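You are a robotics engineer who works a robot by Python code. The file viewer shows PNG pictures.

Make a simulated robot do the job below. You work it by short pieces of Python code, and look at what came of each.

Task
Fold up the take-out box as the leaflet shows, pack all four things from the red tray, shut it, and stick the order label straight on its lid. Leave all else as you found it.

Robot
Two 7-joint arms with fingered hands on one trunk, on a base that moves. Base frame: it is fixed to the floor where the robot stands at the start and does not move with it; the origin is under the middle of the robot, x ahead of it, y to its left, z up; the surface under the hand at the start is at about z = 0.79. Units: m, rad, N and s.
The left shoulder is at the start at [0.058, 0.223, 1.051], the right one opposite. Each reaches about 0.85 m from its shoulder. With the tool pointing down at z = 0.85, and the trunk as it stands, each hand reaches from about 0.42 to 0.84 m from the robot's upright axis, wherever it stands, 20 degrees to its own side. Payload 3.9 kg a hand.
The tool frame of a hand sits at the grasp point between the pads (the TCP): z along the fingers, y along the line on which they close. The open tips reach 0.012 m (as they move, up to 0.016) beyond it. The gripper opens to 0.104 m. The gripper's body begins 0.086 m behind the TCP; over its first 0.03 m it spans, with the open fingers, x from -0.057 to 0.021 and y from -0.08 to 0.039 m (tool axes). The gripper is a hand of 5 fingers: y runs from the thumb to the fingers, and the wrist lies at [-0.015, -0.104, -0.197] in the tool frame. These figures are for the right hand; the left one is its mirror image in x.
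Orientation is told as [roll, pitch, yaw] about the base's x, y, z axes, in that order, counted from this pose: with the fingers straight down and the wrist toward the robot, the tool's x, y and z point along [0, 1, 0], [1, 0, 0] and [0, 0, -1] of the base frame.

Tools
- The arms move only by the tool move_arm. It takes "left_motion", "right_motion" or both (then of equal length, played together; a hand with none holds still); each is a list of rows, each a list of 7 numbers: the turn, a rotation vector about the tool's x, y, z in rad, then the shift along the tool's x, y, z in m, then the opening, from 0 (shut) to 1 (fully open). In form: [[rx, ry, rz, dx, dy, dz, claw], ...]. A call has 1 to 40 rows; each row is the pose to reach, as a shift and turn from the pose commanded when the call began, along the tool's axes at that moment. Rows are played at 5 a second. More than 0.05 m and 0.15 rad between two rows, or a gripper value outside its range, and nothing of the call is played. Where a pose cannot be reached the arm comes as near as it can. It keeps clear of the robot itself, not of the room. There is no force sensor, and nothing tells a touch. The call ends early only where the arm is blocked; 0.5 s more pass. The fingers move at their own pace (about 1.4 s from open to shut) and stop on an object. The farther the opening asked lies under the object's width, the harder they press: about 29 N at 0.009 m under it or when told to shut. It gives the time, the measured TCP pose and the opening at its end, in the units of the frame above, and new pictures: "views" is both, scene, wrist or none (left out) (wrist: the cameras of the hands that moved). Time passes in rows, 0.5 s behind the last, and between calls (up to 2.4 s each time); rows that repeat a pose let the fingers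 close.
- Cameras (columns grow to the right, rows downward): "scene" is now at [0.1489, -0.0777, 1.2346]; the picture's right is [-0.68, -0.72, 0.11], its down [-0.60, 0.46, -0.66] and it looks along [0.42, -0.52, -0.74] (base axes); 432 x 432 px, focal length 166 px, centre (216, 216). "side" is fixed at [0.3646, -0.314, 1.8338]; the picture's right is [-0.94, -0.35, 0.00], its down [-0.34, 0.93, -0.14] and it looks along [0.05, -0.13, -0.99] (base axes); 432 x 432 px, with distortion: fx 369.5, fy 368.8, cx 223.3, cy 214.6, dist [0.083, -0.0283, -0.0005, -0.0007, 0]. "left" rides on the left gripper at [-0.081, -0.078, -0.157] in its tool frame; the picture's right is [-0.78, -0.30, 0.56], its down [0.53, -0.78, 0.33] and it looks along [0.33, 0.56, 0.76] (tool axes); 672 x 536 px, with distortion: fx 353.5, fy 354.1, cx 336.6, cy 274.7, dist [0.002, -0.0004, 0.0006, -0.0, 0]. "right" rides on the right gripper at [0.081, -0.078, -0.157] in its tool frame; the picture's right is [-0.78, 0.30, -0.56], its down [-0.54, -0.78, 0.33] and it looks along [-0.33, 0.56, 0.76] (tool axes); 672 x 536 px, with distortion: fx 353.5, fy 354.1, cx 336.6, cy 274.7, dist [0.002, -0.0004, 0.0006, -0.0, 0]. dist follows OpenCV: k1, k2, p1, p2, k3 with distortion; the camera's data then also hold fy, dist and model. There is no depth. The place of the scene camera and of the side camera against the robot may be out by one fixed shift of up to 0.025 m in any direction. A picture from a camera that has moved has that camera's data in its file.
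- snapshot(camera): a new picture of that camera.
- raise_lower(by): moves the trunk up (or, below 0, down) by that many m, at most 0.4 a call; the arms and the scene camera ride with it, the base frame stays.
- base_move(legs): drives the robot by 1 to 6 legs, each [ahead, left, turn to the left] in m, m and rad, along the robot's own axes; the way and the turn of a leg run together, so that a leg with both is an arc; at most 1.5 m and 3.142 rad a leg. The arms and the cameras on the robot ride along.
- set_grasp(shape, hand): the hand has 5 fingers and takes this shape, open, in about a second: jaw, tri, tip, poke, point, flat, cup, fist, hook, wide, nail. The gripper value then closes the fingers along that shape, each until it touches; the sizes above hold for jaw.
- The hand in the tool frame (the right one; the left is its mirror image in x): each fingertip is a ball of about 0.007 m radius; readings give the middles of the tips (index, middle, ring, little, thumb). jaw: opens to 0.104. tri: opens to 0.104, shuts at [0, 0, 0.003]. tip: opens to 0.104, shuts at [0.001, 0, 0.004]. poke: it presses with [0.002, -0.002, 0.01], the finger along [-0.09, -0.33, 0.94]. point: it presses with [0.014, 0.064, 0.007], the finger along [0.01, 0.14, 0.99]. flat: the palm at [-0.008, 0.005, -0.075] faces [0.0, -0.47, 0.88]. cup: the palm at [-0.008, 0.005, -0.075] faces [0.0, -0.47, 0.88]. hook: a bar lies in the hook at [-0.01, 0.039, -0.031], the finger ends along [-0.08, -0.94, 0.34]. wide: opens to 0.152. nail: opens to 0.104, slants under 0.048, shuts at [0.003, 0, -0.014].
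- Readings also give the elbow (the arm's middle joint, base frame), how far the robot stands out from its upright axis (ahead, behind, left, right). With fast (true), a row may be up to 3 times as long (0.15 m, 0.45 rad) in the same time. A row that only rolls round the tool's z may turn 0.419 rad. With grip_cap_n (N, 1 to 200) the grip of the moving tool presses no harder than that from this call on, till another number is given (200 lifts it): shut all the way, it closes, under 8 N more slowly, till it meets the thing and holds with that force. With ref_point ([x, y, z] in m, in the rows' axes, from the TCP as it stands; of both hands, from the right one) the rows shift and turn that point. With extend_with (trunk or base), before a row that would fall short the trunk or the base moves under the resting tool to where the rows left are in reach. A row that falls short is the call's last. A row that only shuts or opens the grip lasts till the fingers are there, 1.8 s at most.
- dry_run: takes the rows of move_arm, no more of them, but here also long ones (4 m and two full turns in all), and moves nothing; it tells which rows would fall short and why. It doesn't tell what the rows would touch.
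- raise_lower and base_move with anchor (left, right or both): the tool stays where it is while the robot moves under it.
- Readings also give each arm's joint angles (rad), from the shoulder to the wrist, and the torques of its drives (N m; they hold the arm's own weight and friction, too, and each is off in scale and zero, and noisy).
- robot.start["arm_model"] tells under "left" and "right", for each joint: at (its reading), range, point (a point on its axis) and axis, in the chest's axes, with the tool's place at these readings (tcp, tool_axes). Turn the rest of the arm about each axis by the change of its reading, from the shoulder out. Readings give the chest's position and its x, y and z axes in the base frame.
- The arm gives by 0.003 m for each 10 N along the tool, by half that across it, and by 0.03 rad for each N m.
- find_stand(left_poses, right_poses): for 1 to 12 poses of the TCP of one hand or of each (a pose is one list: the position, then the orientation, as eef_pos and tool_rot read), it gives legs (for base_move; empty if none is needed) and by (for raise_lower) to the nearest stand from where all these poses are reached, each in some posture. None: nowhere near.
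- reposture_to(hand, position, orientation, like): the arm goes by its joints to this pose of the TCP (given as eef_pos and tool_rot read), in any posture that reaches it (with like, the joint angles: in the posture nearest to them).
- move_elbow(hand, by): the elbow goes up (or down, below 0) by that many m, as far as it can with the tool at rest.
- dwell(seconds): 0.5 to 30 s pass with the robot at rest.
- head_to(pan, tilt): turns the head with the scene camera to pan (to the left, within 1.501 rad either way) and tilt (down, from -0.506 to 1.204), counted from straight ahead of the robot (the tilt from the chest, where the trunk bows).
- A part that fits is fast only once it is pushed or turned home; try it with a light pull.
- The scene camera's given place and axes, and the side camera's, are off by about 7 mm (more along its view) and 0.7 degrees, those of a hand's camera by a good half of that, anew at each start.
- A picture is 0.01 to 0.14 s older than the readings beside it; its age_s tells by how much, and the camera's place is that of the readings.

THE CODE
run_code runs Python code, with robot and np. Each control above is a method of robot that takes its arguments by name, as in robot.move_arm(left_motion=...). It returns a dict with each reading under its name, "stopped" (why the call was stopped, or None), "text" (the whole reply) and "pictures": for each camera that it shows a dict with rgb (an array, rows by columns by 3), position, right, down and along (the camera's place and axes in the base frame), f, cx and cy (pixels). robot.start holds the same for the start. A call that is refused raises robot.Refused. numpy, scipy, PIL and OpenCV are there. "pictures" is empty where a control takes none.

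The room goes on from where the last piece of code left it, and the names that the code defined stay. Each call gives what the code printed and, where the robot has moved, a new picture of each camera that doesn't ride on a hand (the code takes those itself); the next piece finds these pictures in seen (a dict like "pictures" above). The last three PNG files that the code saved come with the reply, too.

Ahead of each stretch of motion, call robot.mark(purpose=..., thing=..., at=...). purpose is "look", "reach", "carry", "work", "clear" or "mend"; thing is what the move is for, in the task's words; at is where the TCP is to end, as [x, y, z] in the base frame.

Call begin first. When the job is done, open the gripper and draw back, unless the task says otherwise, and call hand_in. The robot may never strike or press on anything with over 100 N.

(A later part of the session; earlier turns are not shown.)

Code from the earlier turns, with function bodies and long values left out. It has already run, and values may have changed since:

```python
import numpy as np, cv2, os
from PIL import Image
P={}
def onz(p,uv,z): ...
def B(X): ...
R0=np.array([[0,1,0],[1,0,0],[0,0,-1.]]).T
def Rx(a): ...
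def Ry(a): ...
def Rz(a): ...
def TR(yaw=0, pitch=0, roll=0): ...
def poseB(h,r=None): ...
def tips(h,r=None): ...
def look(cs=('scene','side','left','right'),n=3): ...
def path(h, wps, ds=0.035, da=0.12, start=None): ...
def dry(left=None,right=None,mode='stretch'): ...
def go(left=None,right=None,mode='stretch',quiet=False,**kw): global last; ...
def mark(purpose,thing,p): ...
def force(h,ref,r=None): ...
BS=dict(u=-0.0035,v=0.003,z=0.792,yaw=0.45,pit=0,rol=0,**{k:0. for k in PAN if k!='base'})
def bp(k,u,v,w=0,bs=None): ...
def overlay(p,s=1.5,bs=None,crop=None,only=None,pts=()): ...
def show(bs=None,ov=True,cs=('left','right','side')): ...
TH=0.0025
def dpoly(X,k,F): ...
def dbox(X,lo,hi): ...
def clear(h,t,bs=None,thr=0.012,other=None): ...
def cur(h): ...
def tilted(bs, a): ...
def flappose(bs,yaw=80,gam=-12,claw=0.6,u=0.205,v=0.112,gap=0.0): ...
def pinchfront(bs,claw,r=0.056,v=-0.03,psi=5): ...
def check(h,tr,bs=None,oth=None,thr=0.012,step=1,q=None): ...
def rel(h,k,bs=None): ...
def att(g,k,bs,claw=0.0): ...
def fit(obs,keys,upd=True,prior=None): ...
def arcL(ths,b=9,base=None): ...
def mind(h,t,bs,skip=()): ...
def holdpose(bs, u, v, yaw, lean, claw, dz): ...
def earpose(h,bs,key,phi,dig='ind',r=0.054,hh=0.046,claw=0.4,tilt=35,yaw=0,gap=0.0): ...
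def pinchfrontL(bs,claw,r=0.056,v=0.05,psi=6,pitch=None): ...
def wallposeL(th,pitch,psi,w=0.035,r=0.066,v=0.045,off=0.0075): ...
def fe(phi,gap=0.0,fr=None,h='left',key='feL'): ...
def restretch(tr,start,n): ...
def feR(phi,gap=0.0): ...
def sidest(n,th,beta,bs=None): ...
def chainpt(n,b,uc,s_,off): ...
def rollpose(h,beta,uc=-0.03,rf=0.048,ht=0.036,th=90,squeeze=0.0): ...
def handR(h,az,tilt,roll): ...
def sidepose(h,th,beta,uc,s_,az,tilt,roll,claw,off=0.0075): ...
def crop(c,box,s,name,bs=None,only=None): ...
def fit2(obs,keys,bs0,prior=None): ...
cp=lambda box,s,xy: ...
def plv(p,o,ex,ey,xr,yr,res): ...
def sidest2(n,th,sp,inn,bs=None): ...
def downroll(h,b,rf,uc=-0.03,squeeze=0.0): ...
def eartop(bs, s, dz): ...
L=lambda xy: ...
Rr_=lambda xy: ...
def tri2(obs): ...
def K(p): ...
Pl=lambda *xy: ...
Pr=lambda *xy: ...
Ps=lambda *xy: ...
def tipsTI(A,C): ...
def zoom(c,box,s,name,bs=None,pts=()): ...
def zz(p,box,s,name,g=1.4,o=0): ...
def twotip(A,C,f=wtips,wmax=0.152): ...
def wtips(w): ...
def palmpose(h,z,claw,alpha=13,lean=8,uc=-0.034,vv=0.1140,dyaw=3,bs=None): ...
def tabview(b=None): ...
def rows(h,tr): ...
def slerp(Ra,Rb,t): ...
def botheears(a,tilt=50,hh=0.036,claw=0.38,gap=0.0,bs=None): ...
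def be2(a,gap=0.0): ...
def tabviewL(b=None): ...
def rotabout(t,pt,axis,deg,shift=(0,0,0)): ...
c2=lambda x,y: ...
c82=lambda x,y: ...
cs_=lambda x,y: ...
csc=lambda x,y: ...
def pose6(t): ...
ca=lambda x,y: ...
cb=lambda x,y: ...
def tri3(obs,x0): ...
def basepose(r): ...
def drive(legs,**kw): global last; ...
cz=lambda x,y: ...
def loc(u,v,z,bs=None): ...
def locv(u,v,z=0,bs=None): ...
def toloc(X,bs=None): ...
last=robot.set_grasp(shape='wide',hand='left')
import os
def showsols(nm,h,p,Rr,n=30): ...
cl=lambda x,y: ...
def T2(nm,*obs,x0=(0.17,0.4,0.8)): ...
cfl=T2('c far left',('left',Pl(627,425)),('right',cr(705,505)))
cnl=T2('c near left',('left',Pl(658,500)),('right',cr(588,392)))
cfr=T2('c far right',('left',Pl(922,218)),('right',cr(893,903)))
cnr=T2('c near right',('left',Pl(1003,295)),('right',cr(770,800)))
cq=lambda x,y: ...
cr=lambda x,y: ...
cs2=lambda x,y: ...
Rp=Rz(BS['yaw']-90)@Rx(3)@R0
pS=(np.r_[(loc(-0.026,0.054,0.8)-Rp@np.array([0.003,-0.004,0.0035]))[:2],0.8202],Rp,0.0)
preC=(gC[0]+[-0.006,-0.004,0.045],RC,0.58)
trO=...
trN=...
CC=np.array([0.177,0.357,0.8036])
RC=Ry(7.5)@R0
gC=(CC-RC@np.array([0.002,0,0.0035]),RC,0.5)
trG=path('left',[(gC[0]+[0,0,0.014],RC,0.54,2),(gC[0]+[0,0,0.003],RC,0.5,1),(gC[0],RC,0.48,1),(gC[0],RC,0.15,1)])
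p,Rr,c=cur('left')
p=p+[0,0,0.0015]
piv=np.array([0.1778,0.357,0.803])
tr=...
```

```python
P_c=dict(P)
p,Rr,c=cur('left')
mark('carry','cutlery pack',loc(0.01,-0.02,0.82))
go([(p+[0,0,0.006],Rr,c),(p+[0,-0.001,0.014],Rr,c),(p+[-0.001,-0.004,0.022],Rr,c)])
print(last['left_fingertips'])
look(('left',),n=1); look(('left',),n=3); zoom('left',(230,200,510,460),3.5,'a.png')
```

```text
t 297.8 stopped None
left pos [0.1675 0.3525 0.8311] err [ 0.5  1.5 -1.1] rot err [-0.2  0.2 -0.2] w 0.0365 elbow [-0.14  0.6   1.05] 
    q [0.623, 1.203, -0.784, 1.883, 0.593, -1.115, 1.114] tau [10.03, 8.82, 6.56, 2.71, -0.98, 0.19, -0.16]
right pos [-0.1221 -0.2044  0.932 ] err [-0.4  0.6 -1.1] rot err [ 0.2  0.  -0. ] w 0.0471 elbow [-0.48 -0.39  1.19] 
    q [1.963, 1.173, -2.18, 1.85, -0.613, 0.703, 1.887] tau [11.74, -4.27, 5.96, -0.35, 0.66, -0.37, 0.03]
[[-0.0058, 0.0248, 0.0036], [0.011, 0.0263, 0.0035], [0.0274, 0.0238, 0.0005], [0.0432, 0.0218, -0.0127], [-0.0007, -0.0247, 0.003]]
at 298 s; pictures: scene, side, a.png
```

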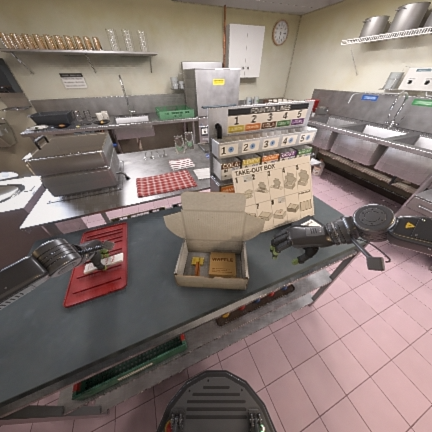

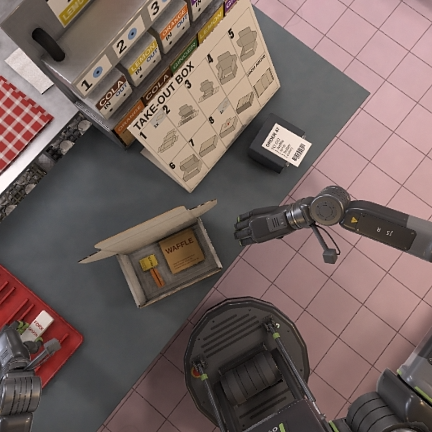

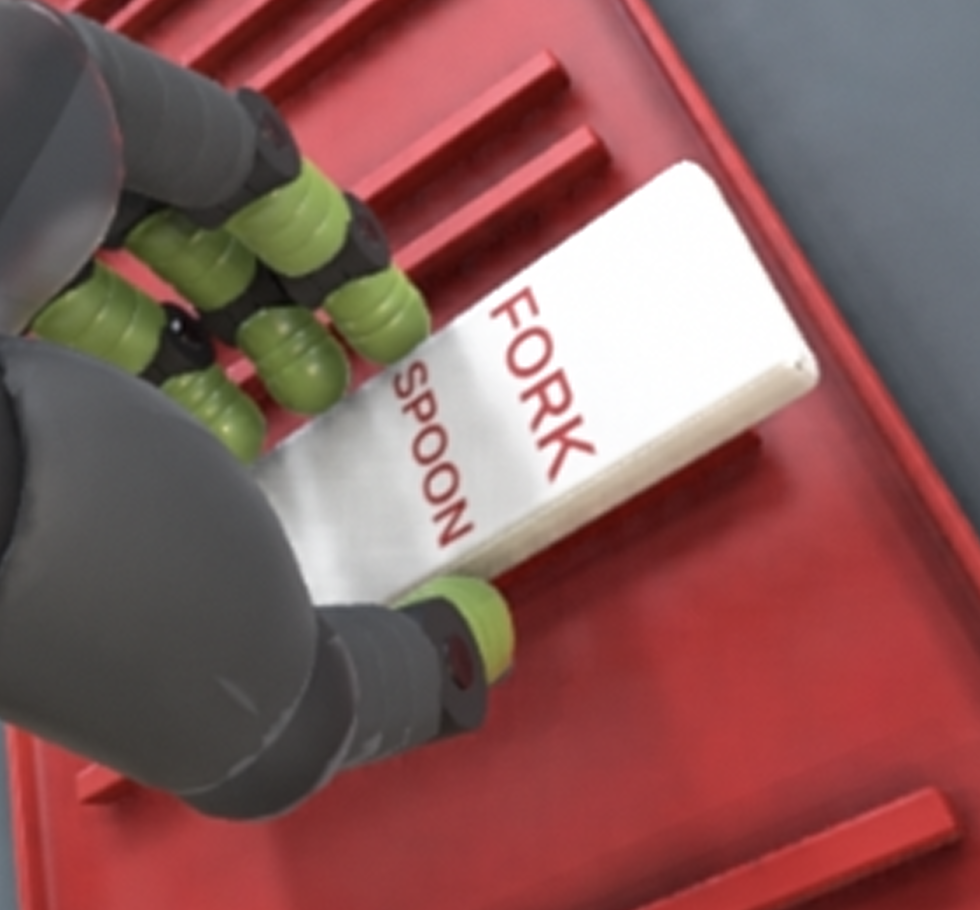

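```python
p,Rr,c=cur('left'); Rp=Rz(BS['yaw'])@Rr
pK=(loc(0.006,-0.023,0.8207),Rp,c)
trC=path('left',[(p+[-0.015,-0.025,0.035],slerp(Rr,Rp,0.1),c,1),(loc(-0.005,0.23,0.90),slerp(Rr,Rp,0.5),c),(loc(-0.008,0.09,0.912),slerp(Rr,Rp,0.9),c),(pK[0]+locv(-0.008,0.02,0.082),Rp,c),(pK[0]+locv(-0.002,0.002,0.05),Rp,c,1),(pK[0]+[0,0,0.018],Rp,c,1),(pK[0]+[0,0,0.004],Rp,c,1),(*pK,1)],ds=0.046,da=0.14)
check('left',[(t[0],t[1],0.42) for t in trC[2:]],BS,cur('right'),0.014)
r=dry(trC)
if 'every row' in r['text']:
    mark('carry','cutlery pack',pK[0]); go(trC); print(np.round(toloc(tips('left')),4))
    look(('left',),n=1); look(('left','right'),n=2); show(None,ov=False,cs=('left','right'))
```

```text
q end [ 0.94  0.26 -1.23  1.77  0.26 -1.54  1.18]
16 rows: every row is in reach
left fingertips at the last pose, as now bent (base frame): [[0.498, -0.312, 0.819], [0.511, -0.301, 0.819], [0.52, -0.287, 0.822], [0.53, -0.275, 0.834], [0.467, -0.272, 0.816]]
t 301.4 stopped None
left pos [ 0.0037 -0.0425  0.8238] err [-0.9 -0.6  3.1] rot err [-0.2  0.1  0.2] w 0.0368 elbow [-0.07  0.32  0.95] 
    q [0.934, 0.265, -1.222, 1.777, 0.262, -1.539, 1.182] tau [11.57, -2.11, 3.99, 3.14, -0.45, 0.13, -0.17]
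right pos [-0.1226 -0.2045  0.9323] err [-0.9  0.4 -0.8] rot err [ 0.2 -0.  -0. ] w 0.0471 elbow [-0.48 -0.39  1.19] 
    q [1.963, 1.173, -2.18, 1.85, -0.613, 0.7, 1.887] tau [11.24, -5.0, 6.3, -0.51, 0.72, -0.37, -0.04]
[[ 0.0304 -0.0297  0.822 ]
 [ 0.0319 -0.0129  0.8221]
 [ 0.027   0.0044  0.8258]
 [ 0.0261  0.0194  0.8379]
 [-0.019  -0.0247  0.8191]]
at 301 s; pictures: scene, side, a.png, b.png
```

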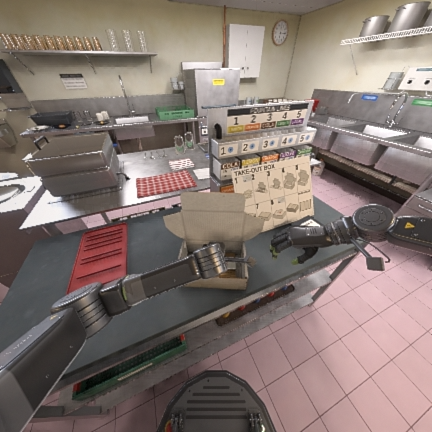

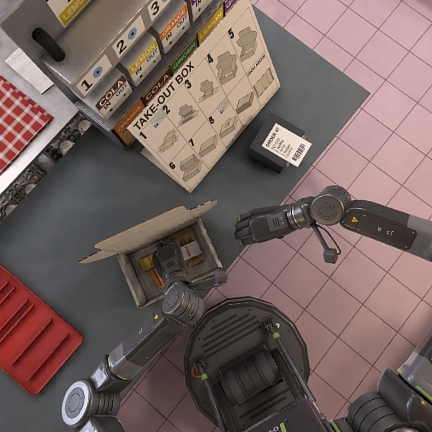

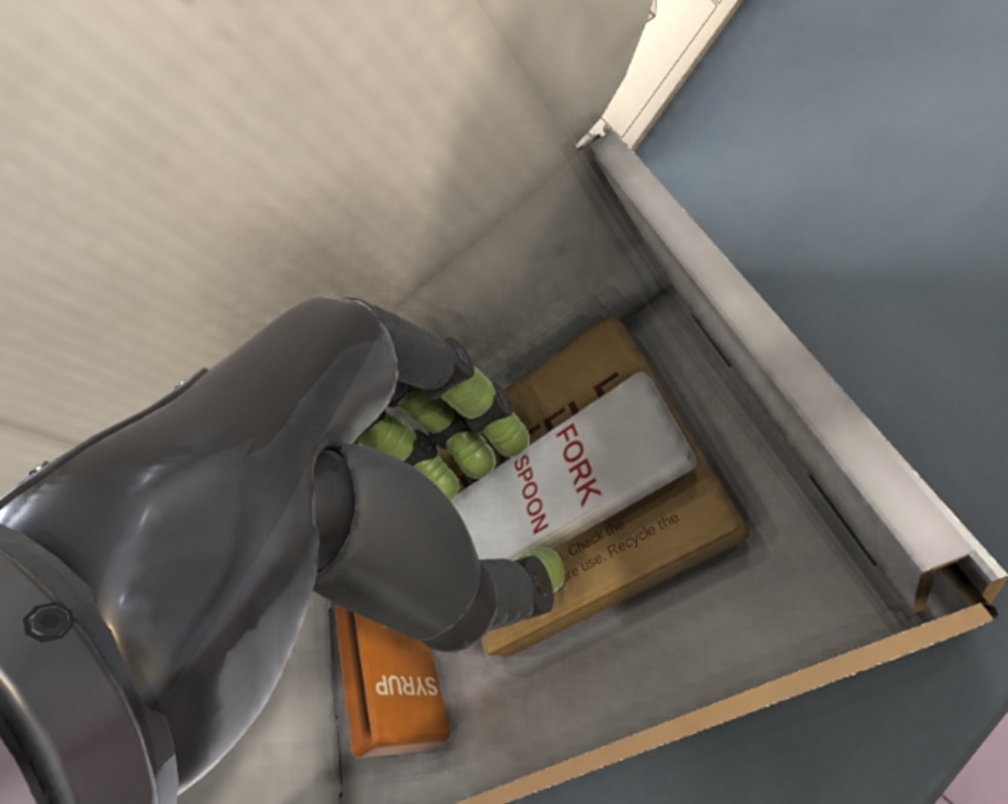

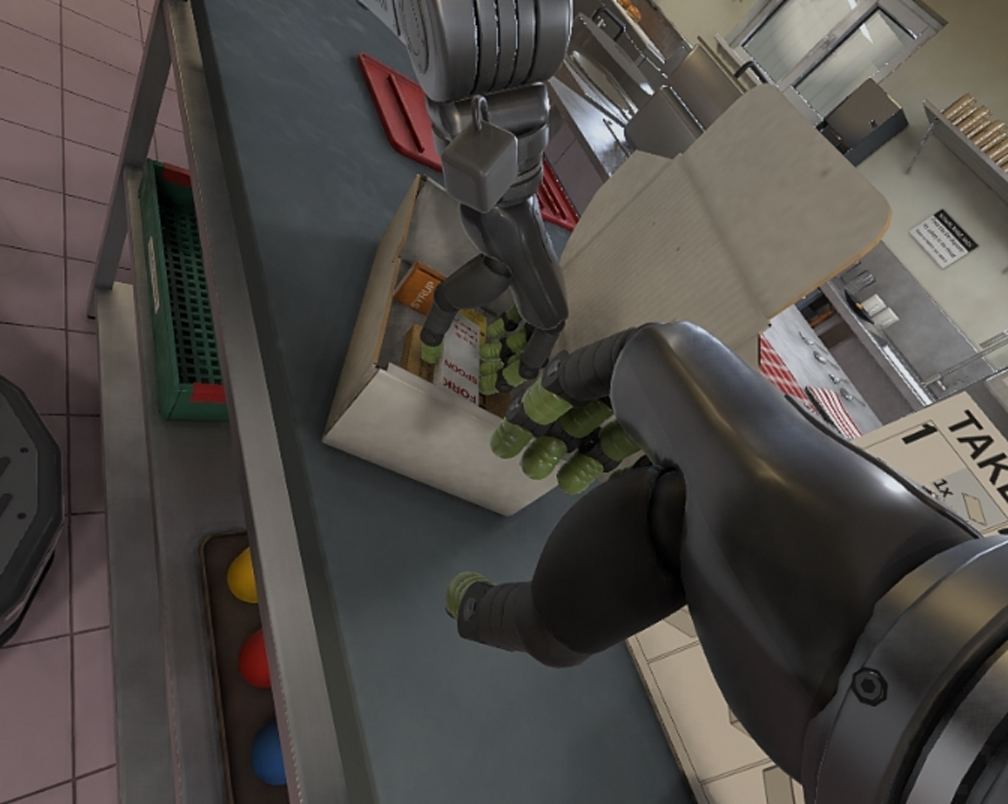

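```python
look(n=3)
Image.fromarray(overlay(P['right'],3,BS,(330,30,630,360),only=['lid','tuck','flL','flR','back'])).save('a.png')
Image.fromarray(overlay(P['scene'],9,BS,(155,180,275,295),only=['lid','tuck','flL','flR','back','front'])).save('b.png')
Image.fromarray(overlay(P['left'],1.5,BS)).save('c.png')
```

```text
at 301 s; pictures: a.png, b.png, c.png
```

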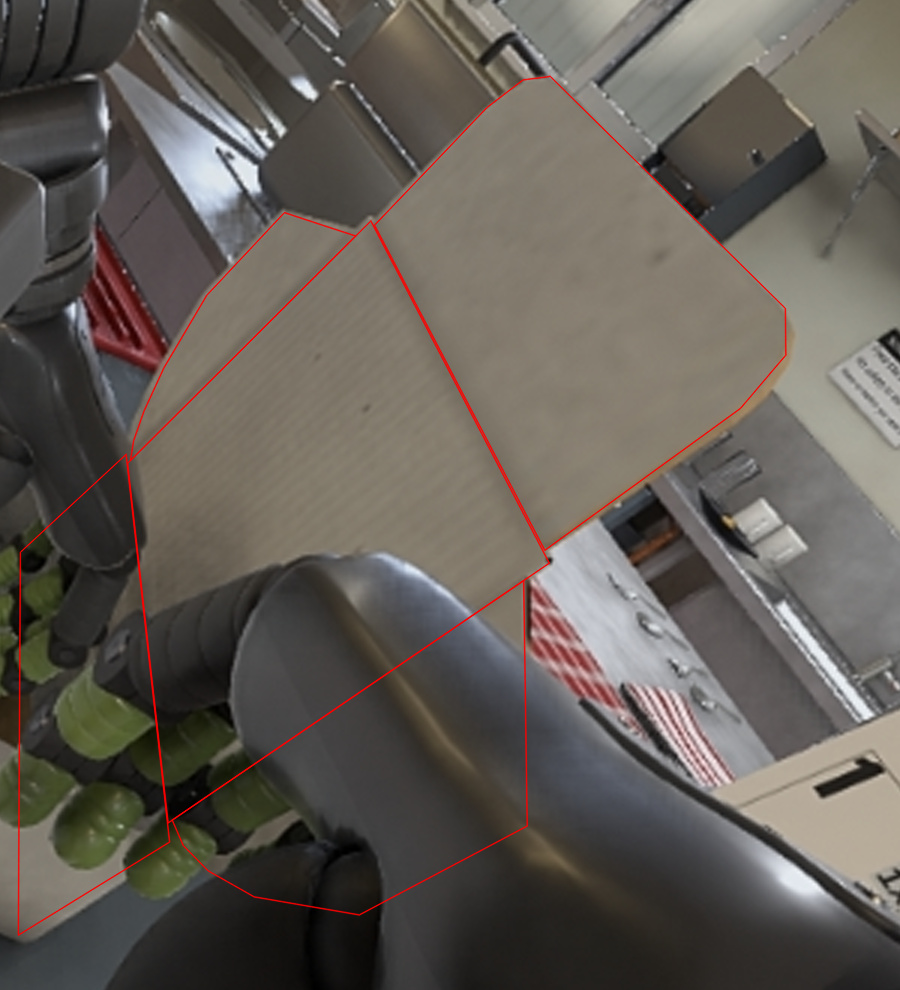

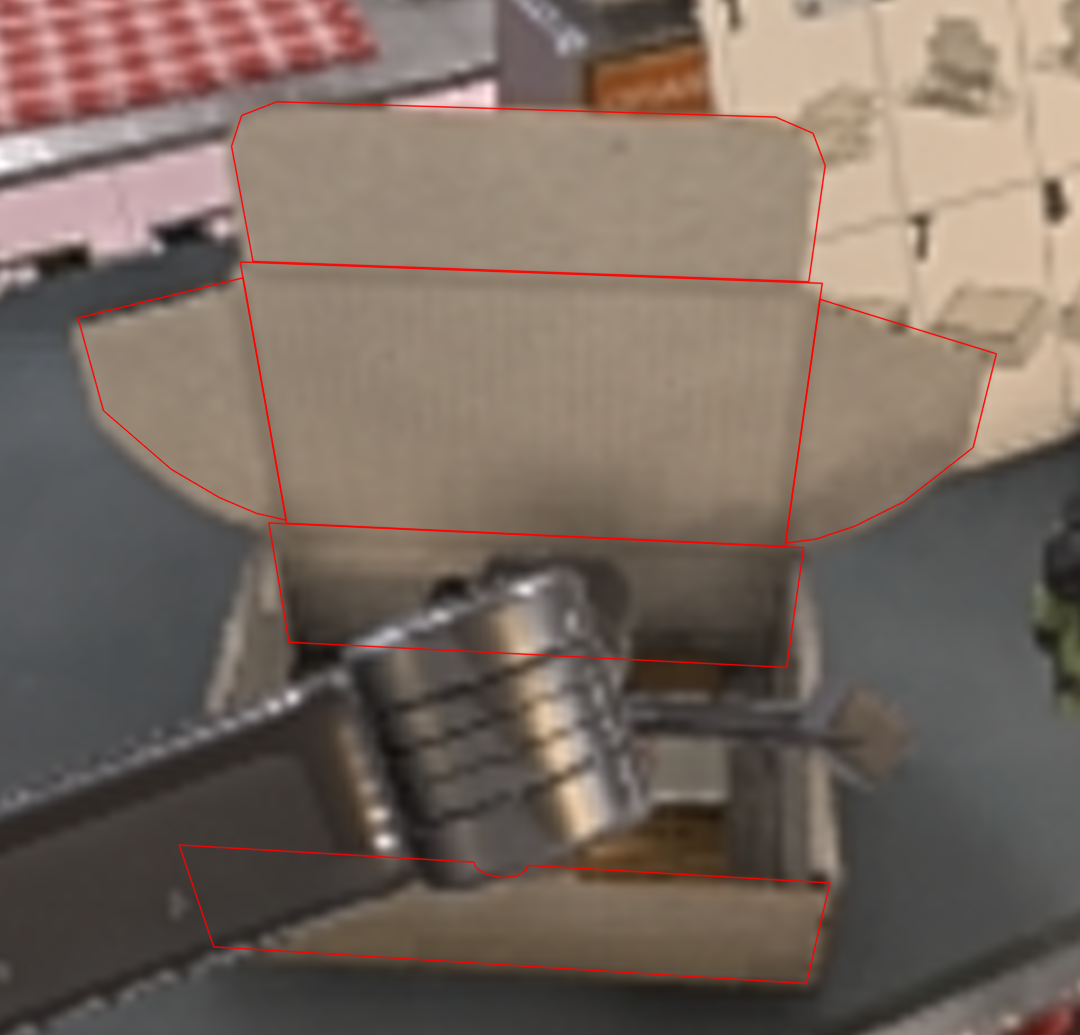

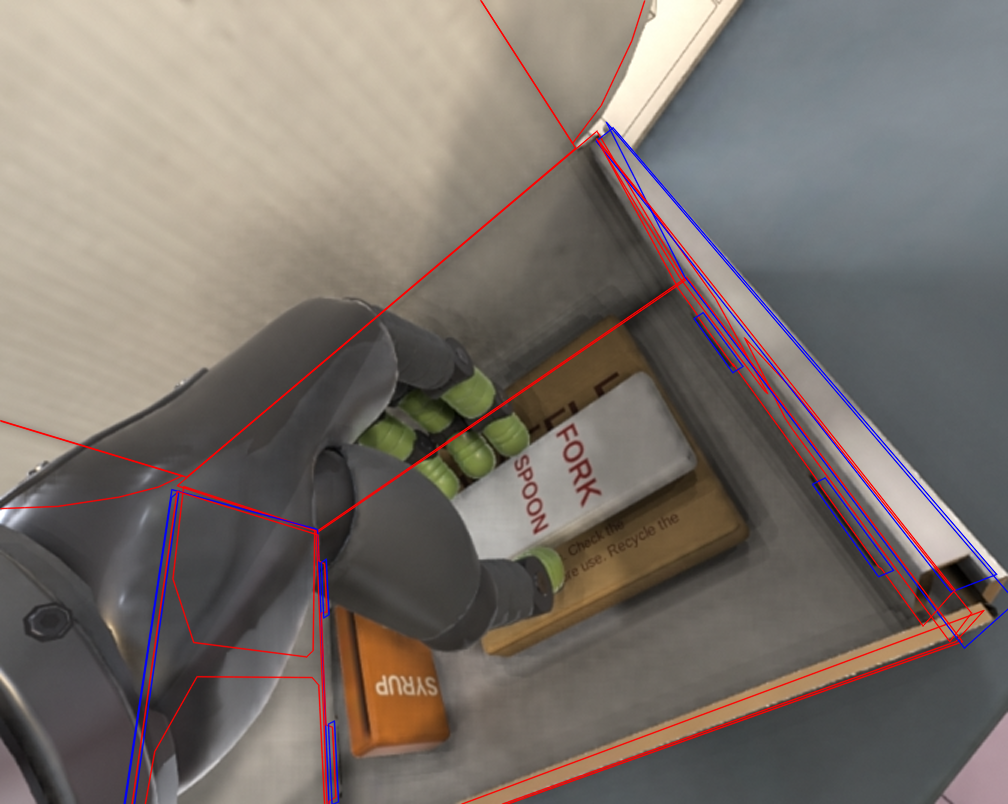

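```python
def tuckpose(tau,pitch,claw=0.75,v=0.025,dz=0.0,yaw=0,bs=None,r=0.0645):
    b=dict(bs or BS,tuck=tau); Rr=Rz(b['yaw'])@TR(yaw,pitch)
    if tau<45: ball=bp('tuck',0.367,v,-TH/2,b)+locv(0.010,0,0.002)
    else: ball=bp('tuck',0.296+r,v,-TH-0.007,b)
    return (ball+[0,0,dz]-Rr@np.array([0.011,0.052*claw+0.007,0.004]),Rr,claw),b
TK=[tuckpose(t,p_,dz=d) for t,p_,d in ((2,75,-0.001),(10,81,-0.003),(20,87,-0.0035),(31,90,-0.0035),(45,90,-0.003),(59,88,-0.003),(73,85,-0.003),(86,82,-0.003),(96,80,-0.003))]
check('left',[a for a,b in TK],[b for a,b in TK],cur('right'),0.012)
p,Rr,c=cur('left'); t0=tuckpose(2,75,dz=0.012)[0]
trO=[(p+[0,0,0.002],Rr,0.46)]+path('left',[(p+[0,0,0.025],Rr,0.48,1),(p+locv(-0.006,0.003,0.06),slerp(Rr,t0[1],0.04),0.5,1)],start=(p,Rr,0.46))
trN=path('left',[(p+locv(-0.014,0.015,0.125),slerp(Rr,t0[1],0.3),0.6),(t0[0]+locv(-0.05,0,-0.025),slerp(Rr,t0[1],0.72),0.72),(t0[0]+locv(-0.022,0,0.006),slerp(Rr,t0[1],0.95),0.75),t0],start=trO[-1],ds=0.045,da=0.14)
print('way'); check('left',trO+trN,BS,cur('right'),0.012)
r=dry(trO+trN+path('left',[(*a,1) for a,b in TK],start=trN[-1]))
```

```text
0 [ 0.081 -0.038  1.042]  lid:thT 8; tuck:indT -2,midT -1,ringT -1,ind2 2
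  1 [ 0.077 -0.036  1.038]  lid:thT 9; tuck:indT -4,midT -4,ringT -4,ind2 -1
  2 [ 0.07  -0.032  1.034]  lid:thT 11; tuck:ringT -6,indT -5,midT -5,mid2 -3
  3 [ 0.061 -0.028  1.028]  tuck:indT -6,ringT -6,midT -5,ind2 -3
  4 [ 0.049 -0.022  1.017]  tuck:ringT -7,indT -6,midT -5,ind2 -3
  5 [ 0.037 -0.016  1.007]  tuck:ringT -5,indT -4,midT -4,ind2 -1
  6 [ 0.027 -0.012  0.994]  tuck:ringT -4,indT -3,midT -3,mid2 1
  7 [ 0.021 -0.009  0.98 ]  tuck:indT -3,midT -3,ringT -3,ind2 4
  8 [ 0.018 -0.007  0.969]  tuck:indT -3,midT -3,ringT -2,ind2 6
  q end [ 0.89  0.45 -1.64  1.91 -1.24 -1.54  1.72]
way
  11 [ 0.053 -0.024  1.051]  tuck:midT 8,indT 9,ringT 12
  13 [ 0.081 -0.038  1.055]  lid:thT 8; tuck:indT 9,midT 9,ringT 9,thT 9
  q end [ 1.09  0.44 -1.47  1.94 -0.88 -1.39  1.6 ]
23 rows: every row is in reach
left fingertips at the last pose, as now bent (base frame): [[0.51, -0.272, 0.993], [0.522, -0.26, 0.994], [0.531, -0.245, 0.991], [0.533, -0.226, 0.993], [0.507, -0.261, 0.944]]
at 301 s; pictures: scene, side
```

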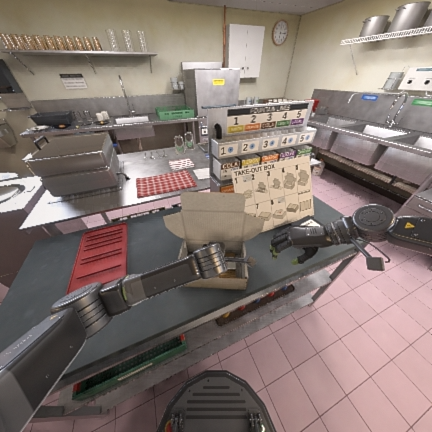

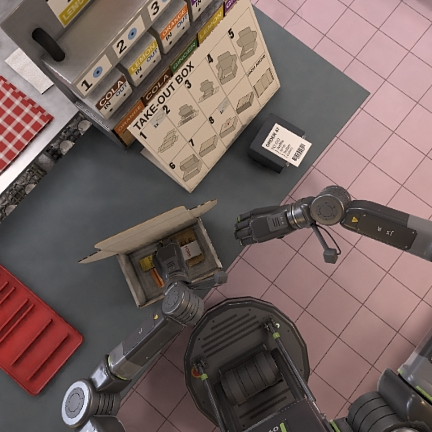

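```python
mark('clear','cutlery pack',trO[-1][0]); go(trO,quiet=True,grip_cap_n=200)
mark('reach','tuck flap',t0[0]); go(trN)
look(n=1); look(n=3)
Image.fromarray(overlay(P['right'],2.5,BS,(200,0,630,380),only=['lid','tuck','back'])).save('a.png'); show(BS,cs=('left',)); os.replace('a.png','b.png')
Image.fromarray(overlay(P['right'],2.5,BS,(200,0,630,380),only=['lid','tuck','back'])).save('a.png')
```

```text
t 305.8 stopped None
left pos [ 0.0812 -0.0387  1.0564] err [-0.1 -0.9  0.9] rot err [ 0.2 -0.2 -0.1] w 0.0768 elbow [-0.04  0.37  1.  ] 
    q [1.084, 0.447, -1.464, 1.948, -0.885, -1.386, 1.588] tau [13.7, -1.26, 5.88, 3.63, -1.35, -0.25, -0.06]
right pos [-0.122  -0.2068  0.9332] err [-0.3 -1.8  0.1] rot err [ 0.2  0.  -0. ] w 0.0471 elbow [-0.48 -0.39  1.19] 
    q [1.963, 1.173, -2.18, 1.85, -0.613, 0.702, 1.887] tau [12.17, -3.76, 5.93, -0.17, 0.61, -0.36, 0.05]
at 306 s; pictures: scene, side, b.png, a.png
```

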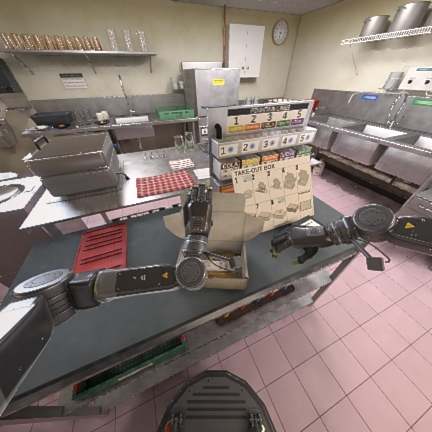

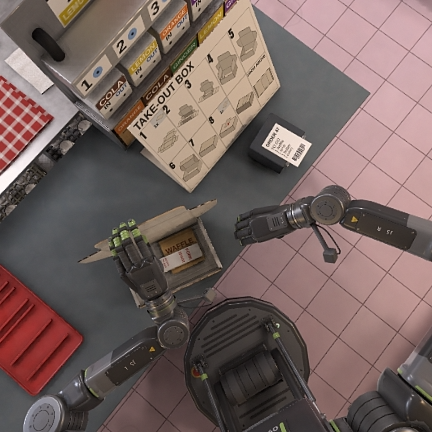

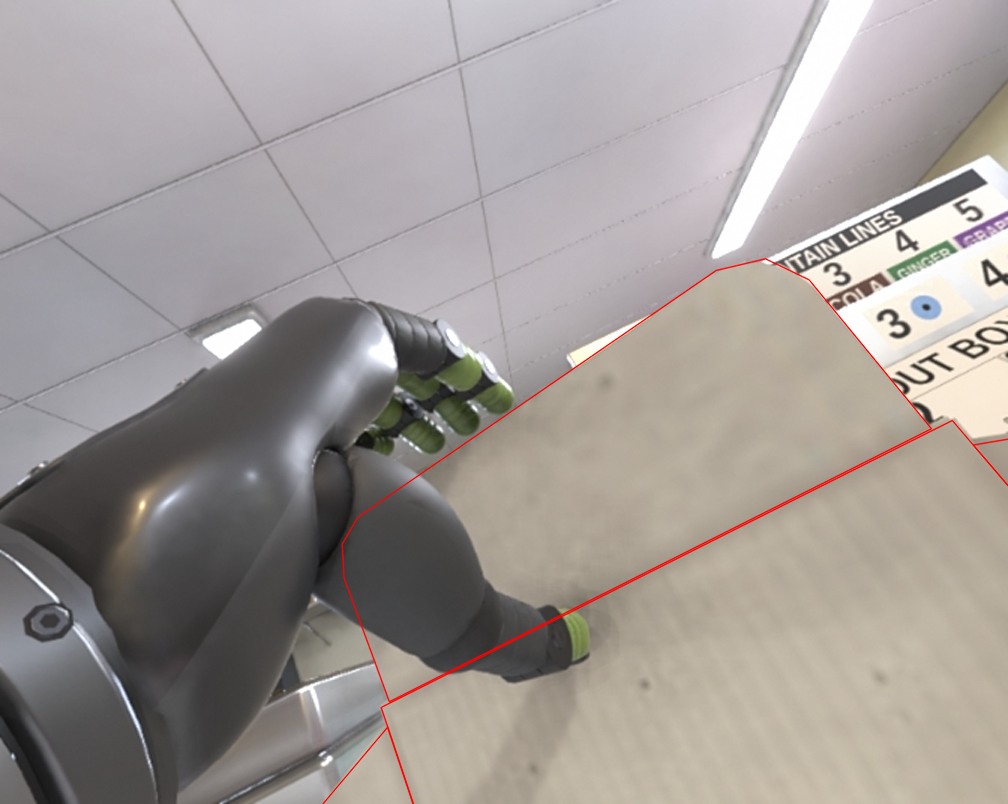

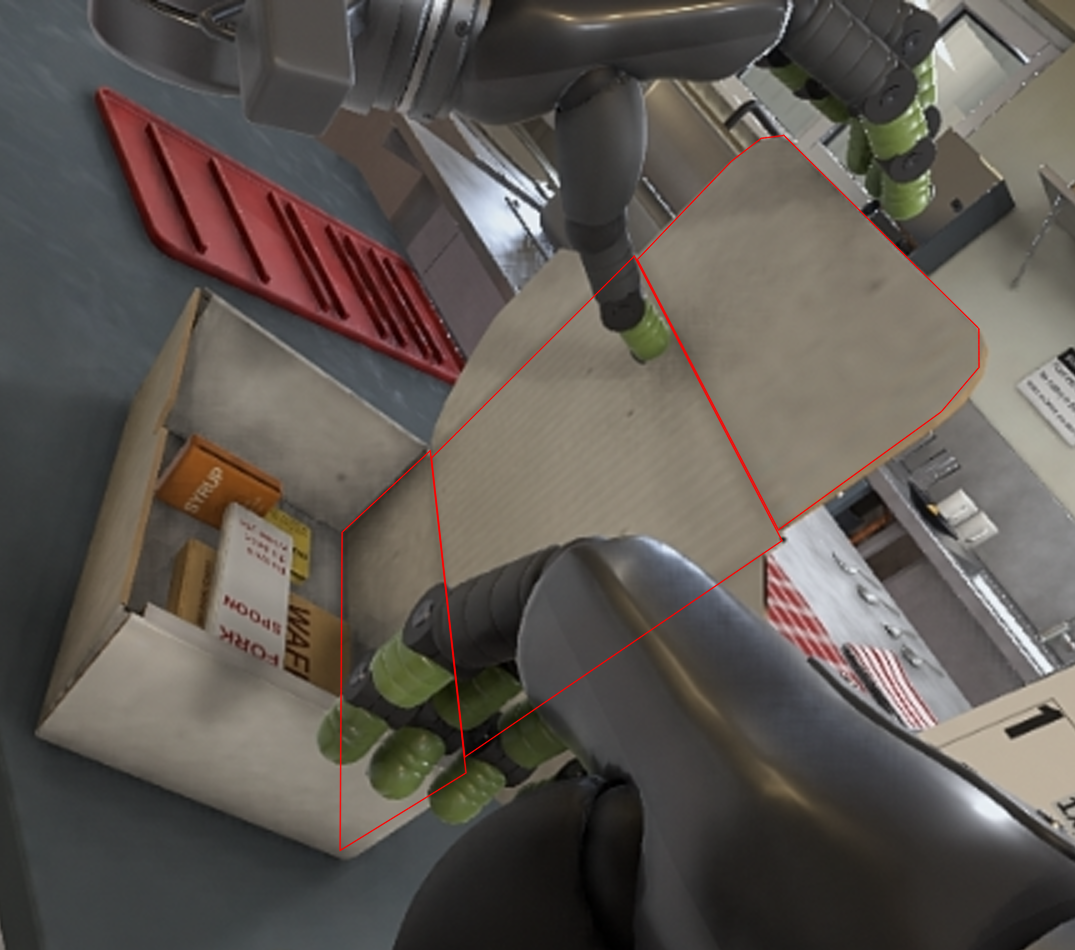

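```python
ref=last
mark('work','tuck flap',TK[-1][0][0])
go(path('left',[(*a,1) for a,b in TK[:4]]))
print(force('left',ref))
look(n=1); look(n=2); b=dict(BS,tuck=38)
Image.fromarray(overlay(P['left'],1.5,b,only=['lid','tuck','back'])).save('b.png')
Image.fromarray(overlay(P['right'],2.5,b,(200,0,630,380),only=['lid','tuck','back','front'])).save('a.png')
```

```text
t 307.1 stopped None
left pos [ 0.0584 -0.0286  1.0355] err [-2.6 -0.6  7.5] rot err [-0.4 -0.3 -0. ] w 0.0789 elbow [-0.06  0.37  0.98] 
    q [1.0, 0.424, -1.574, 1.803, -1.297, -1.468, 1.803] tau [5.89, 0.3, 0.44, 1.44, 1.61, 0.59, -0.18]
right pos [-0.1236 -0.2062  0.9331] err [-1.9 -1.2  0. ] rot err [ 0.1 -0.1 -0.1] w 0.0471 elbow [-0.48 -0.39  1.19] 
    q [1.962, 1.173, -2.18, 1.848, -0.613, 0.702, 1.885] tau [11.12, -3.54, 5.86, -0.27, 0.64, -0.38, 0.0]
[ -0.7   0.  -15.5]
at 307 s; pictures: scene, side, b.png, a.png
```

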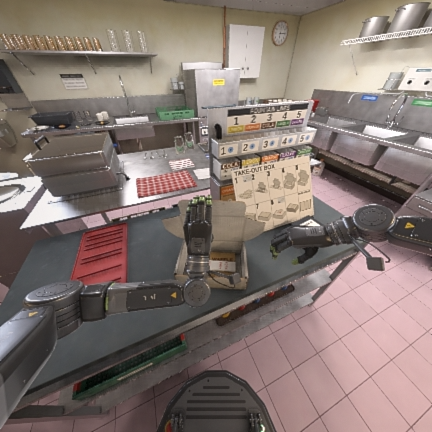

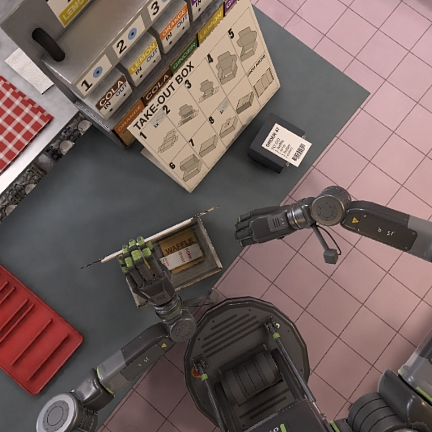

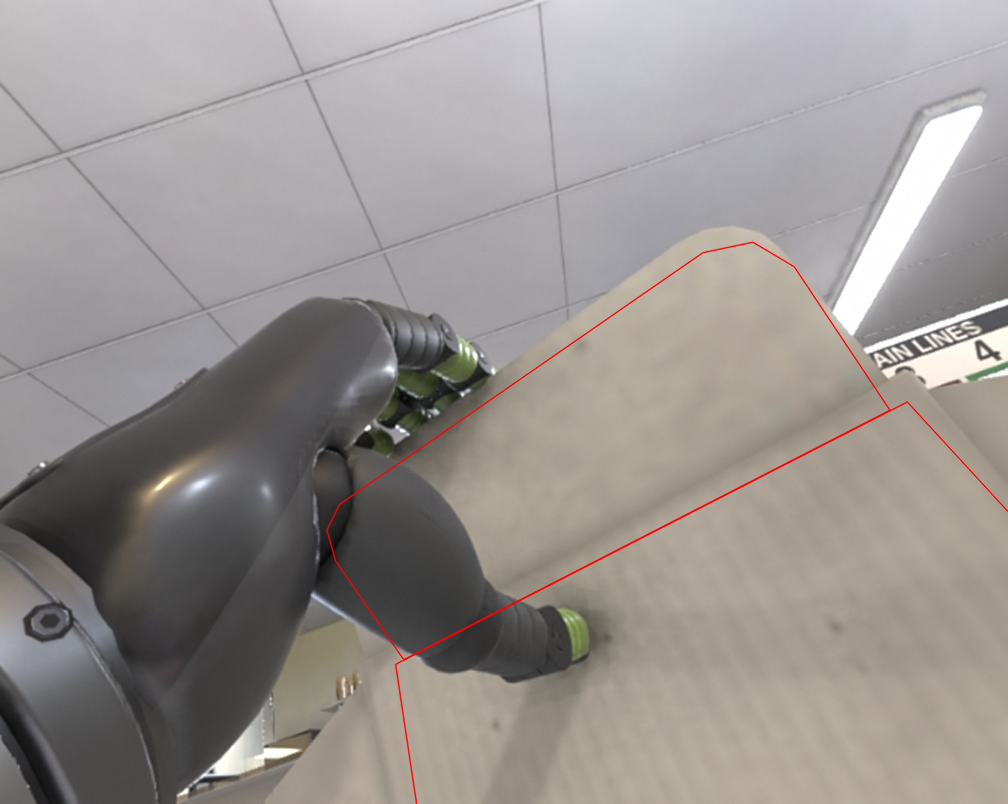

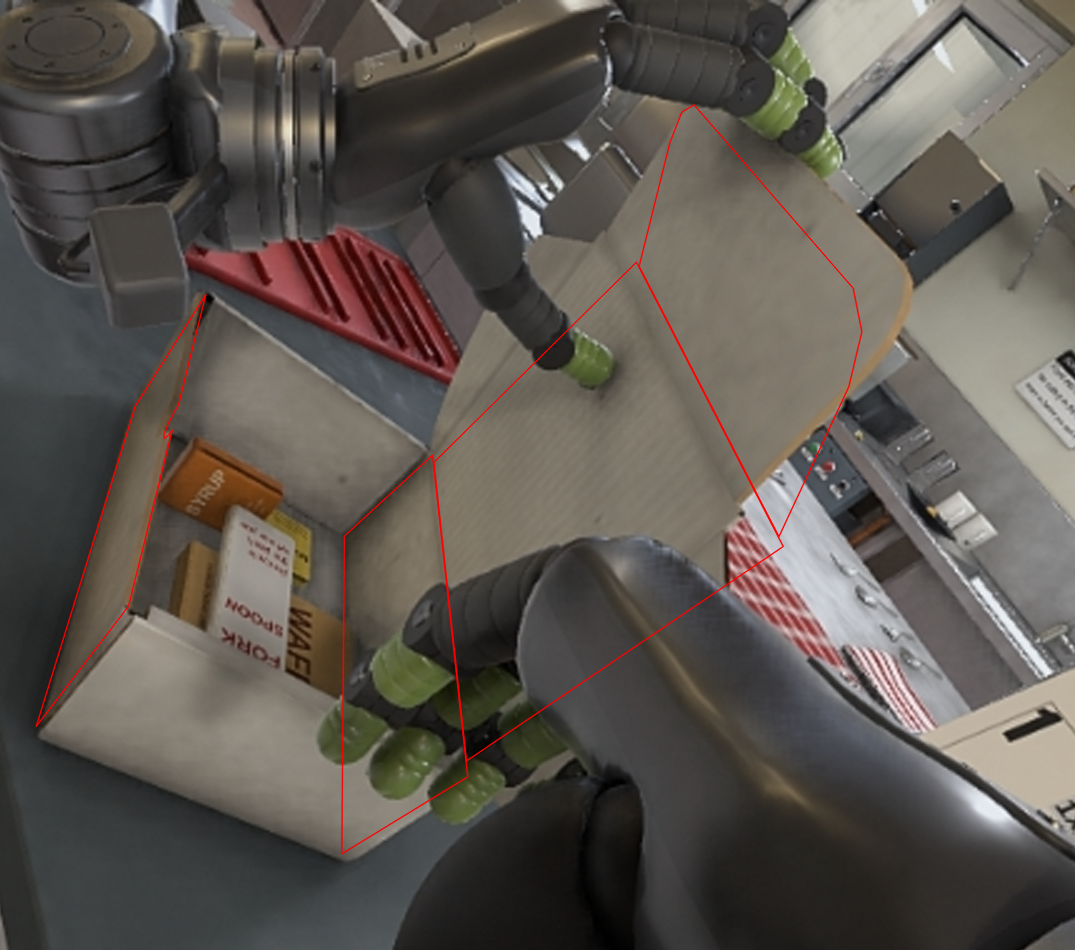

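```python
ca_=lambda x,y:cp((200,0),2.5,(x,y))
obs=[('right','lid',(0.2955,-0.1074,0),ca_(742,514)),('right','lid',(0.2955,0.1074,0),ca_(604,232)),('right','tuck',(0.361,-0.097,0),ca_(906,292)),('left','lid',(0.2955,-0.1074,0),Pl(908,372)),('left','tuck',(0.3665,-0.088,0),Pl(718,227)),('left','tuck',(0.361,-0.097,0),Pl(757,230)),('right','back',(0.1522,0.1074,0),ca_(428,450))]
b1=fit2(obs,['back','lid','tuck'],dict(BS,lid=10))
print(clear('left',(*poseB('left'),0.75),b1,0.02))
Image.fromarray(overlay(P['right'],2.5,b1,(200,0,630,380),only=['lid','tuck','back','front','flL','flR'])).save('a.png')
```

```text
{'back': 89.8, 'lid': 6.4, 'tuck': 6.9} res [ -0.2   0.1   0.8   1.1   1.1   6.    1.3   2.5 -11.3   3.9 -14.1  -1.9  -0.1   3.4]
lid:thT 2; tuck:indT -6,midT -6,ringT -6,ind2 -2
at 307 s; pictures: a.png
```

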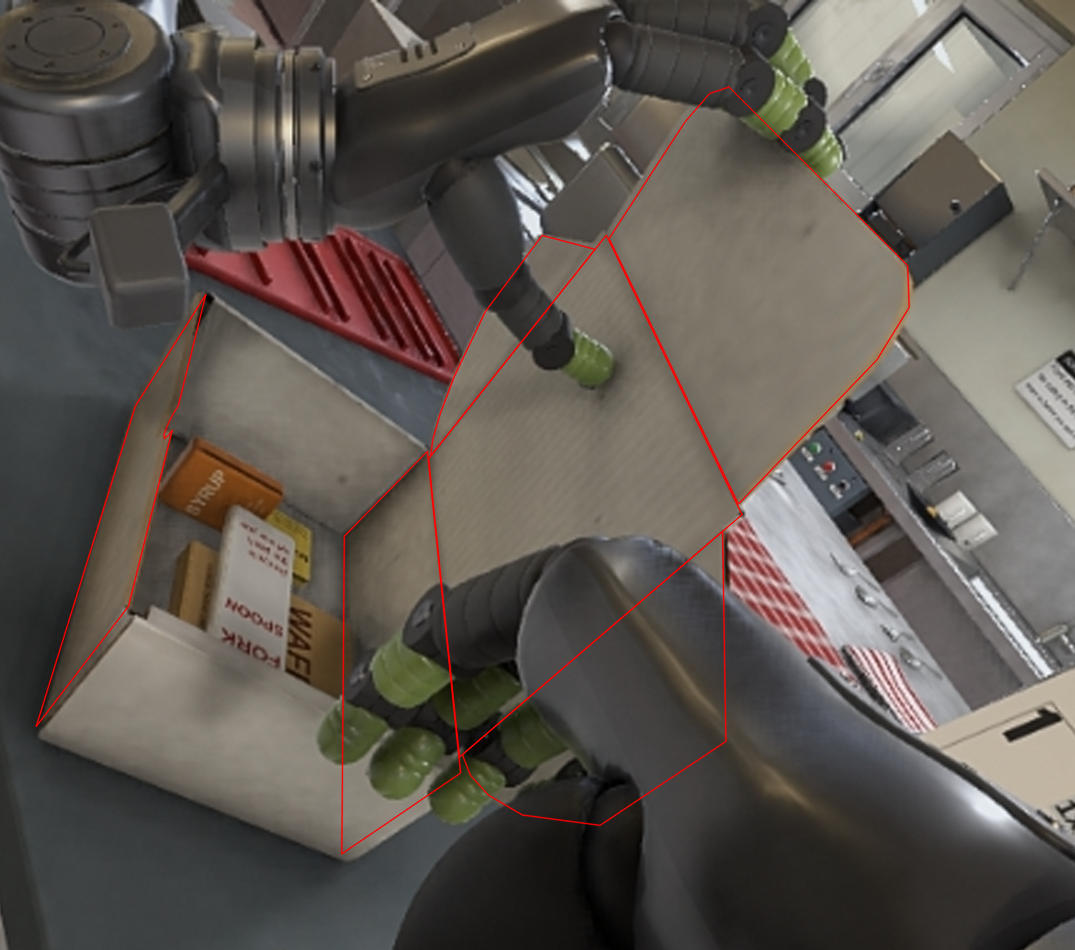

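```python
TK2=[tuckpose(t,p_,dz=d) for t,p_,d in ((31,96,-0.002),(38,98,-0.002),(48,98,-0.002),(60,95,-0.003))]
check('left',[a for a,b in TK2],[b for a,b in TK2],cur('right'),0.014)
mark('work','tuck flap',TK[-1][0][0])
go(path('left',[(*a,1) for a,b in TK2]))
print(force('left',ref))
look(n=1); look(n=2); b=dict(BS,tuck=60)
Image.fromarray(overlay(P['left'],1.5,b,only=['lid','tuck','back'])).save('b.png')
Image.fromarray(overlay(P['right'],2.5,b,(200,0,630,380),only=['lid','tuck','back','front'])).save('a.png')
```

```text
0 [ 0.065 -0.03   1.029]  front:wrist 11; lid:thT 9; tuck:ringT -6,indT -5,midT -5,mid2 -3
  1 [ 0.06  -0.028  1.025]  front:wrist 7; lid:thT 13; tuck:indT -6,ringT -6,midT -5,ind2 -3
  2 [ 0.052 -0.024  1.016]  front:wrist 10; tuck:ringT -7,indT -6,midT -5,ind2 -3
  3 [ 0.041 -0.019  1.005]  tuck:ringT -6,indT -5,midT -5,mid2 -2
  q end [ 0.94  0.41 -1.64  1.73 -1.44 -1.55  1.87]
t 308.5 stopped None
left pos [ 0.0407 -0.0185  1.0086] err [-0.8  0.1  3.3] rot err [ 0.  -0.3 -0.2] w 0.0741 elbow [-0.07  0.37  0.96] 
    q [0.949, 0.414, -1.639, 1.742, -1.442, -1.548, 1.866] tau [10.79, 0.37, 4.08, 3.31, -0.27, -0.29, -0.14]
right pos [-0.1226 -0.2066  0.9336] err [-0.9 -1.6  0.5] rot err [ 0.2 -0.  -0. ] w 0.0471 elbow [-0.48 -0.39  1.19] 
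    q [1.965, 1.173, -2.18, 1.85, -0.613, 0.702, 1.888] tau [11.82, -4.52, 5.95, -0.35, 0.64, -0.43, -0.02]
[-0.9  2.4 -5.9]
at 309 s; pictures: scene, side, b.png, a.png
```

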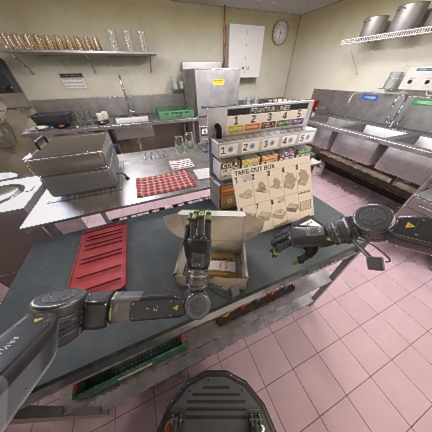

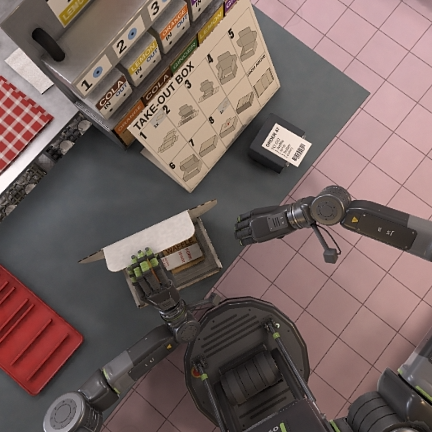

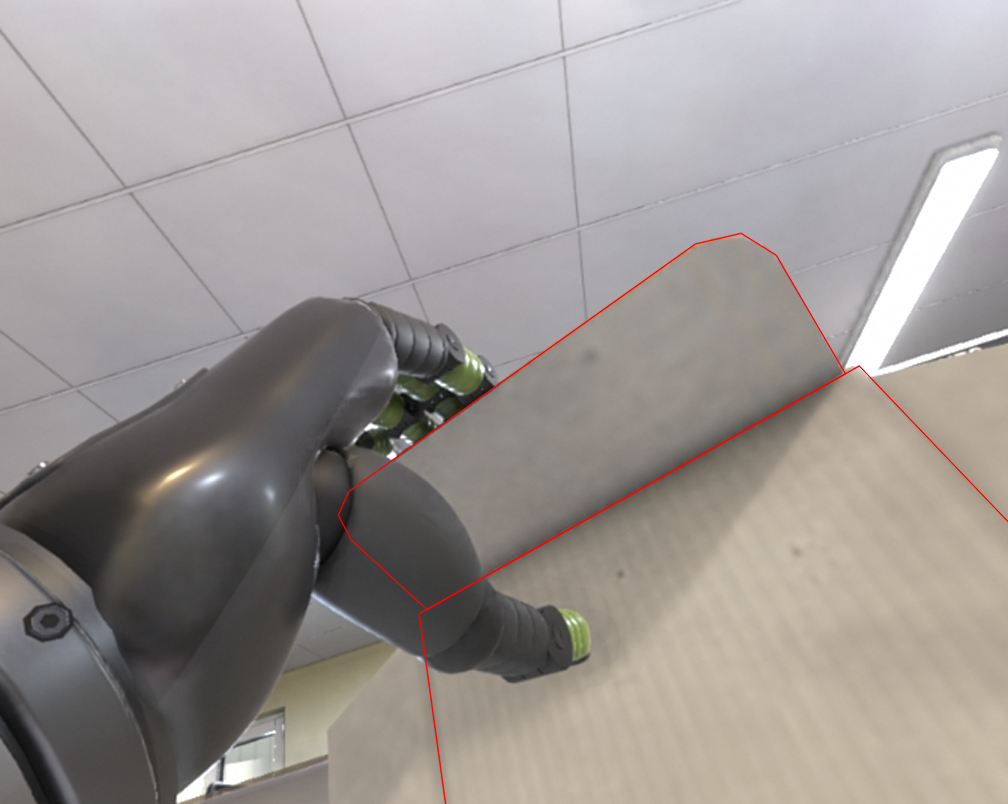

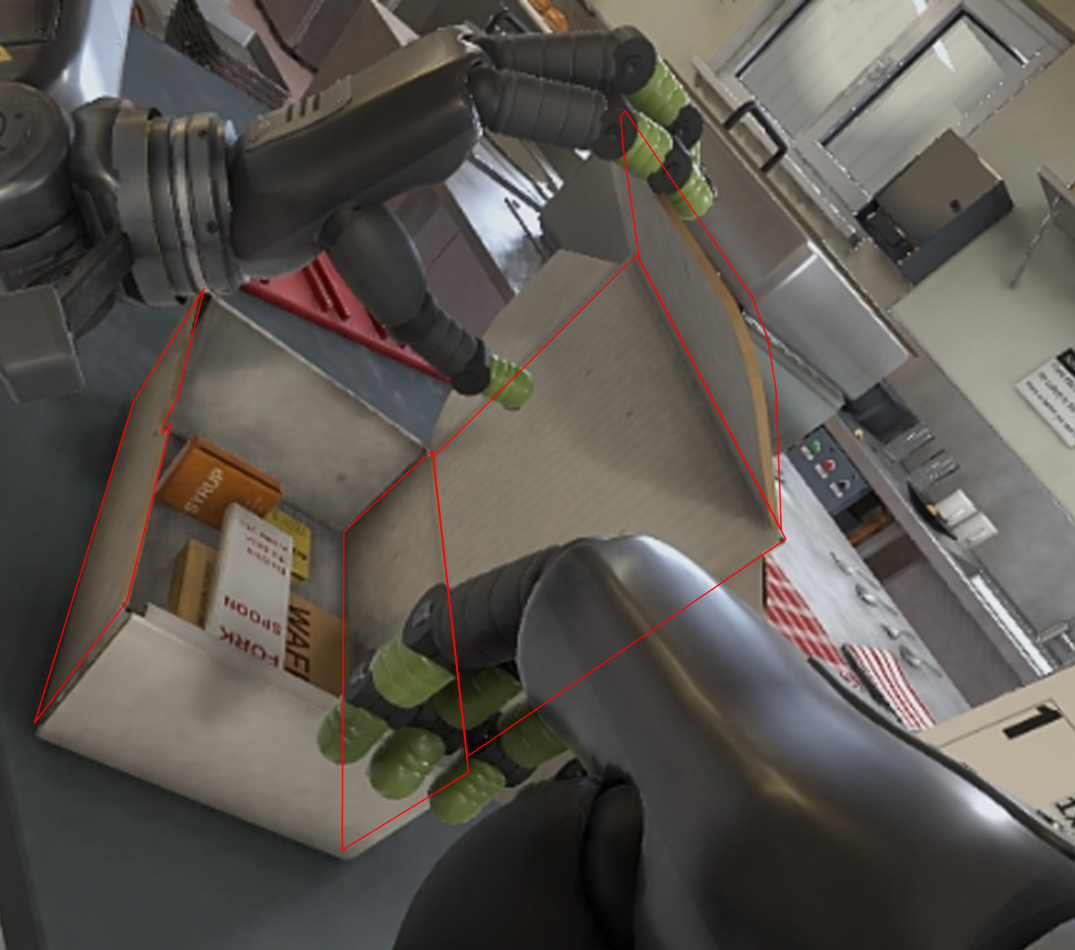

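```python
TK3=[tuckpose(t,p_,dz=d) for t,p_,d in ((73,89,-0.002),(85,84,-0.002),(93,80,-0.002))]
mark('work','tuck flap',TK3[-1][0][0])
go(path('left',[(*a,1) for a,b in TK3]))
look(('right',),n=1); b=dict(BS,tuck=95)
Image.fromarray(overlay(P['right'],2.5,b,(200,0,630,380),only=['lid','tuck','back','front'])).save('b.png')
TK4=[tuckpose(t,p_,dz=d)[0] for t,p_,d in ((75,80,0.0),(56,78,0.003))]
t=TK4[-1]; TK4.append((t[0]+locv(-0.03,0.005,0.012),t[1],0.75))
mark('clear','tuck flap',TK4[-1][0])
go(path('left',[(*a,1) for a in TK4]))
look(n=1); look(n=2); b=dict(BS,tuck=55)
Image.fromarray(overlay(P['right'],2.5,b,(200,0,630,380),only=['lid','tuck','back','front'])).save('a.png')
```

```text
t 310.0 stopped None
left pos [ 0.0161 -0.0081  0.977 ] err [-2.1 -0.7  3.4] rot err [-0.2 -0.3 -0.3] w 0.0785 elbow [-0.08  0.39  0.95] 
    q [0.892, 0.461, -1.628, 1.941, -1.239, -1.527, 1.709] tau [9.6, 0.12, 3.91, 3.72, -0.33, -0.12, -0.16]
right pos [-0.1223 -0.2064  0.9334] err [-0.7 -1.4  0.3] rot err [ 0.2  0.  -0. ] w 0.0471 elbow [-0.48 -0.39  1.19] 
    q [1.965, 1.173, -2.18, 1.85, -0.613, 0.702, 1.888] tau [11.69, -3.83, 5.93, -0.3, 0.65, -0.33, 0.0]
t 311.3 stopped None
left pos [0.0069 0.0028 1.03  ] err [-0.3 -0.8  1.2] rot err [-0.1 -0.1 -0.3] w 0.0768 elbow [-0.07  0.39  0.97] 
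    q [0.939, 0.494, -1.564, 2.135, -1.117, -1.532, 1.536] tau [11.65, -0.99, 4.97, 4.37, -1.36, -0.08, -0.06]
right pos [-0.122  -0.2057  0.9324] err [-0.4 -0.8 -0.7] rot err [ 0.2 -0.  -0. ] w 0.0471 elbow [-0.48 -0.39  1.19] 
    q [1.962, 1.173, -2.18, 1.848, -0.613, 0.702, 1.885] tau [11.65, -3.87, 5.9, -0.37, 0.67, -0.35, 0.03]
at 311 s; pictures: scene, side, b.png, a.png
```

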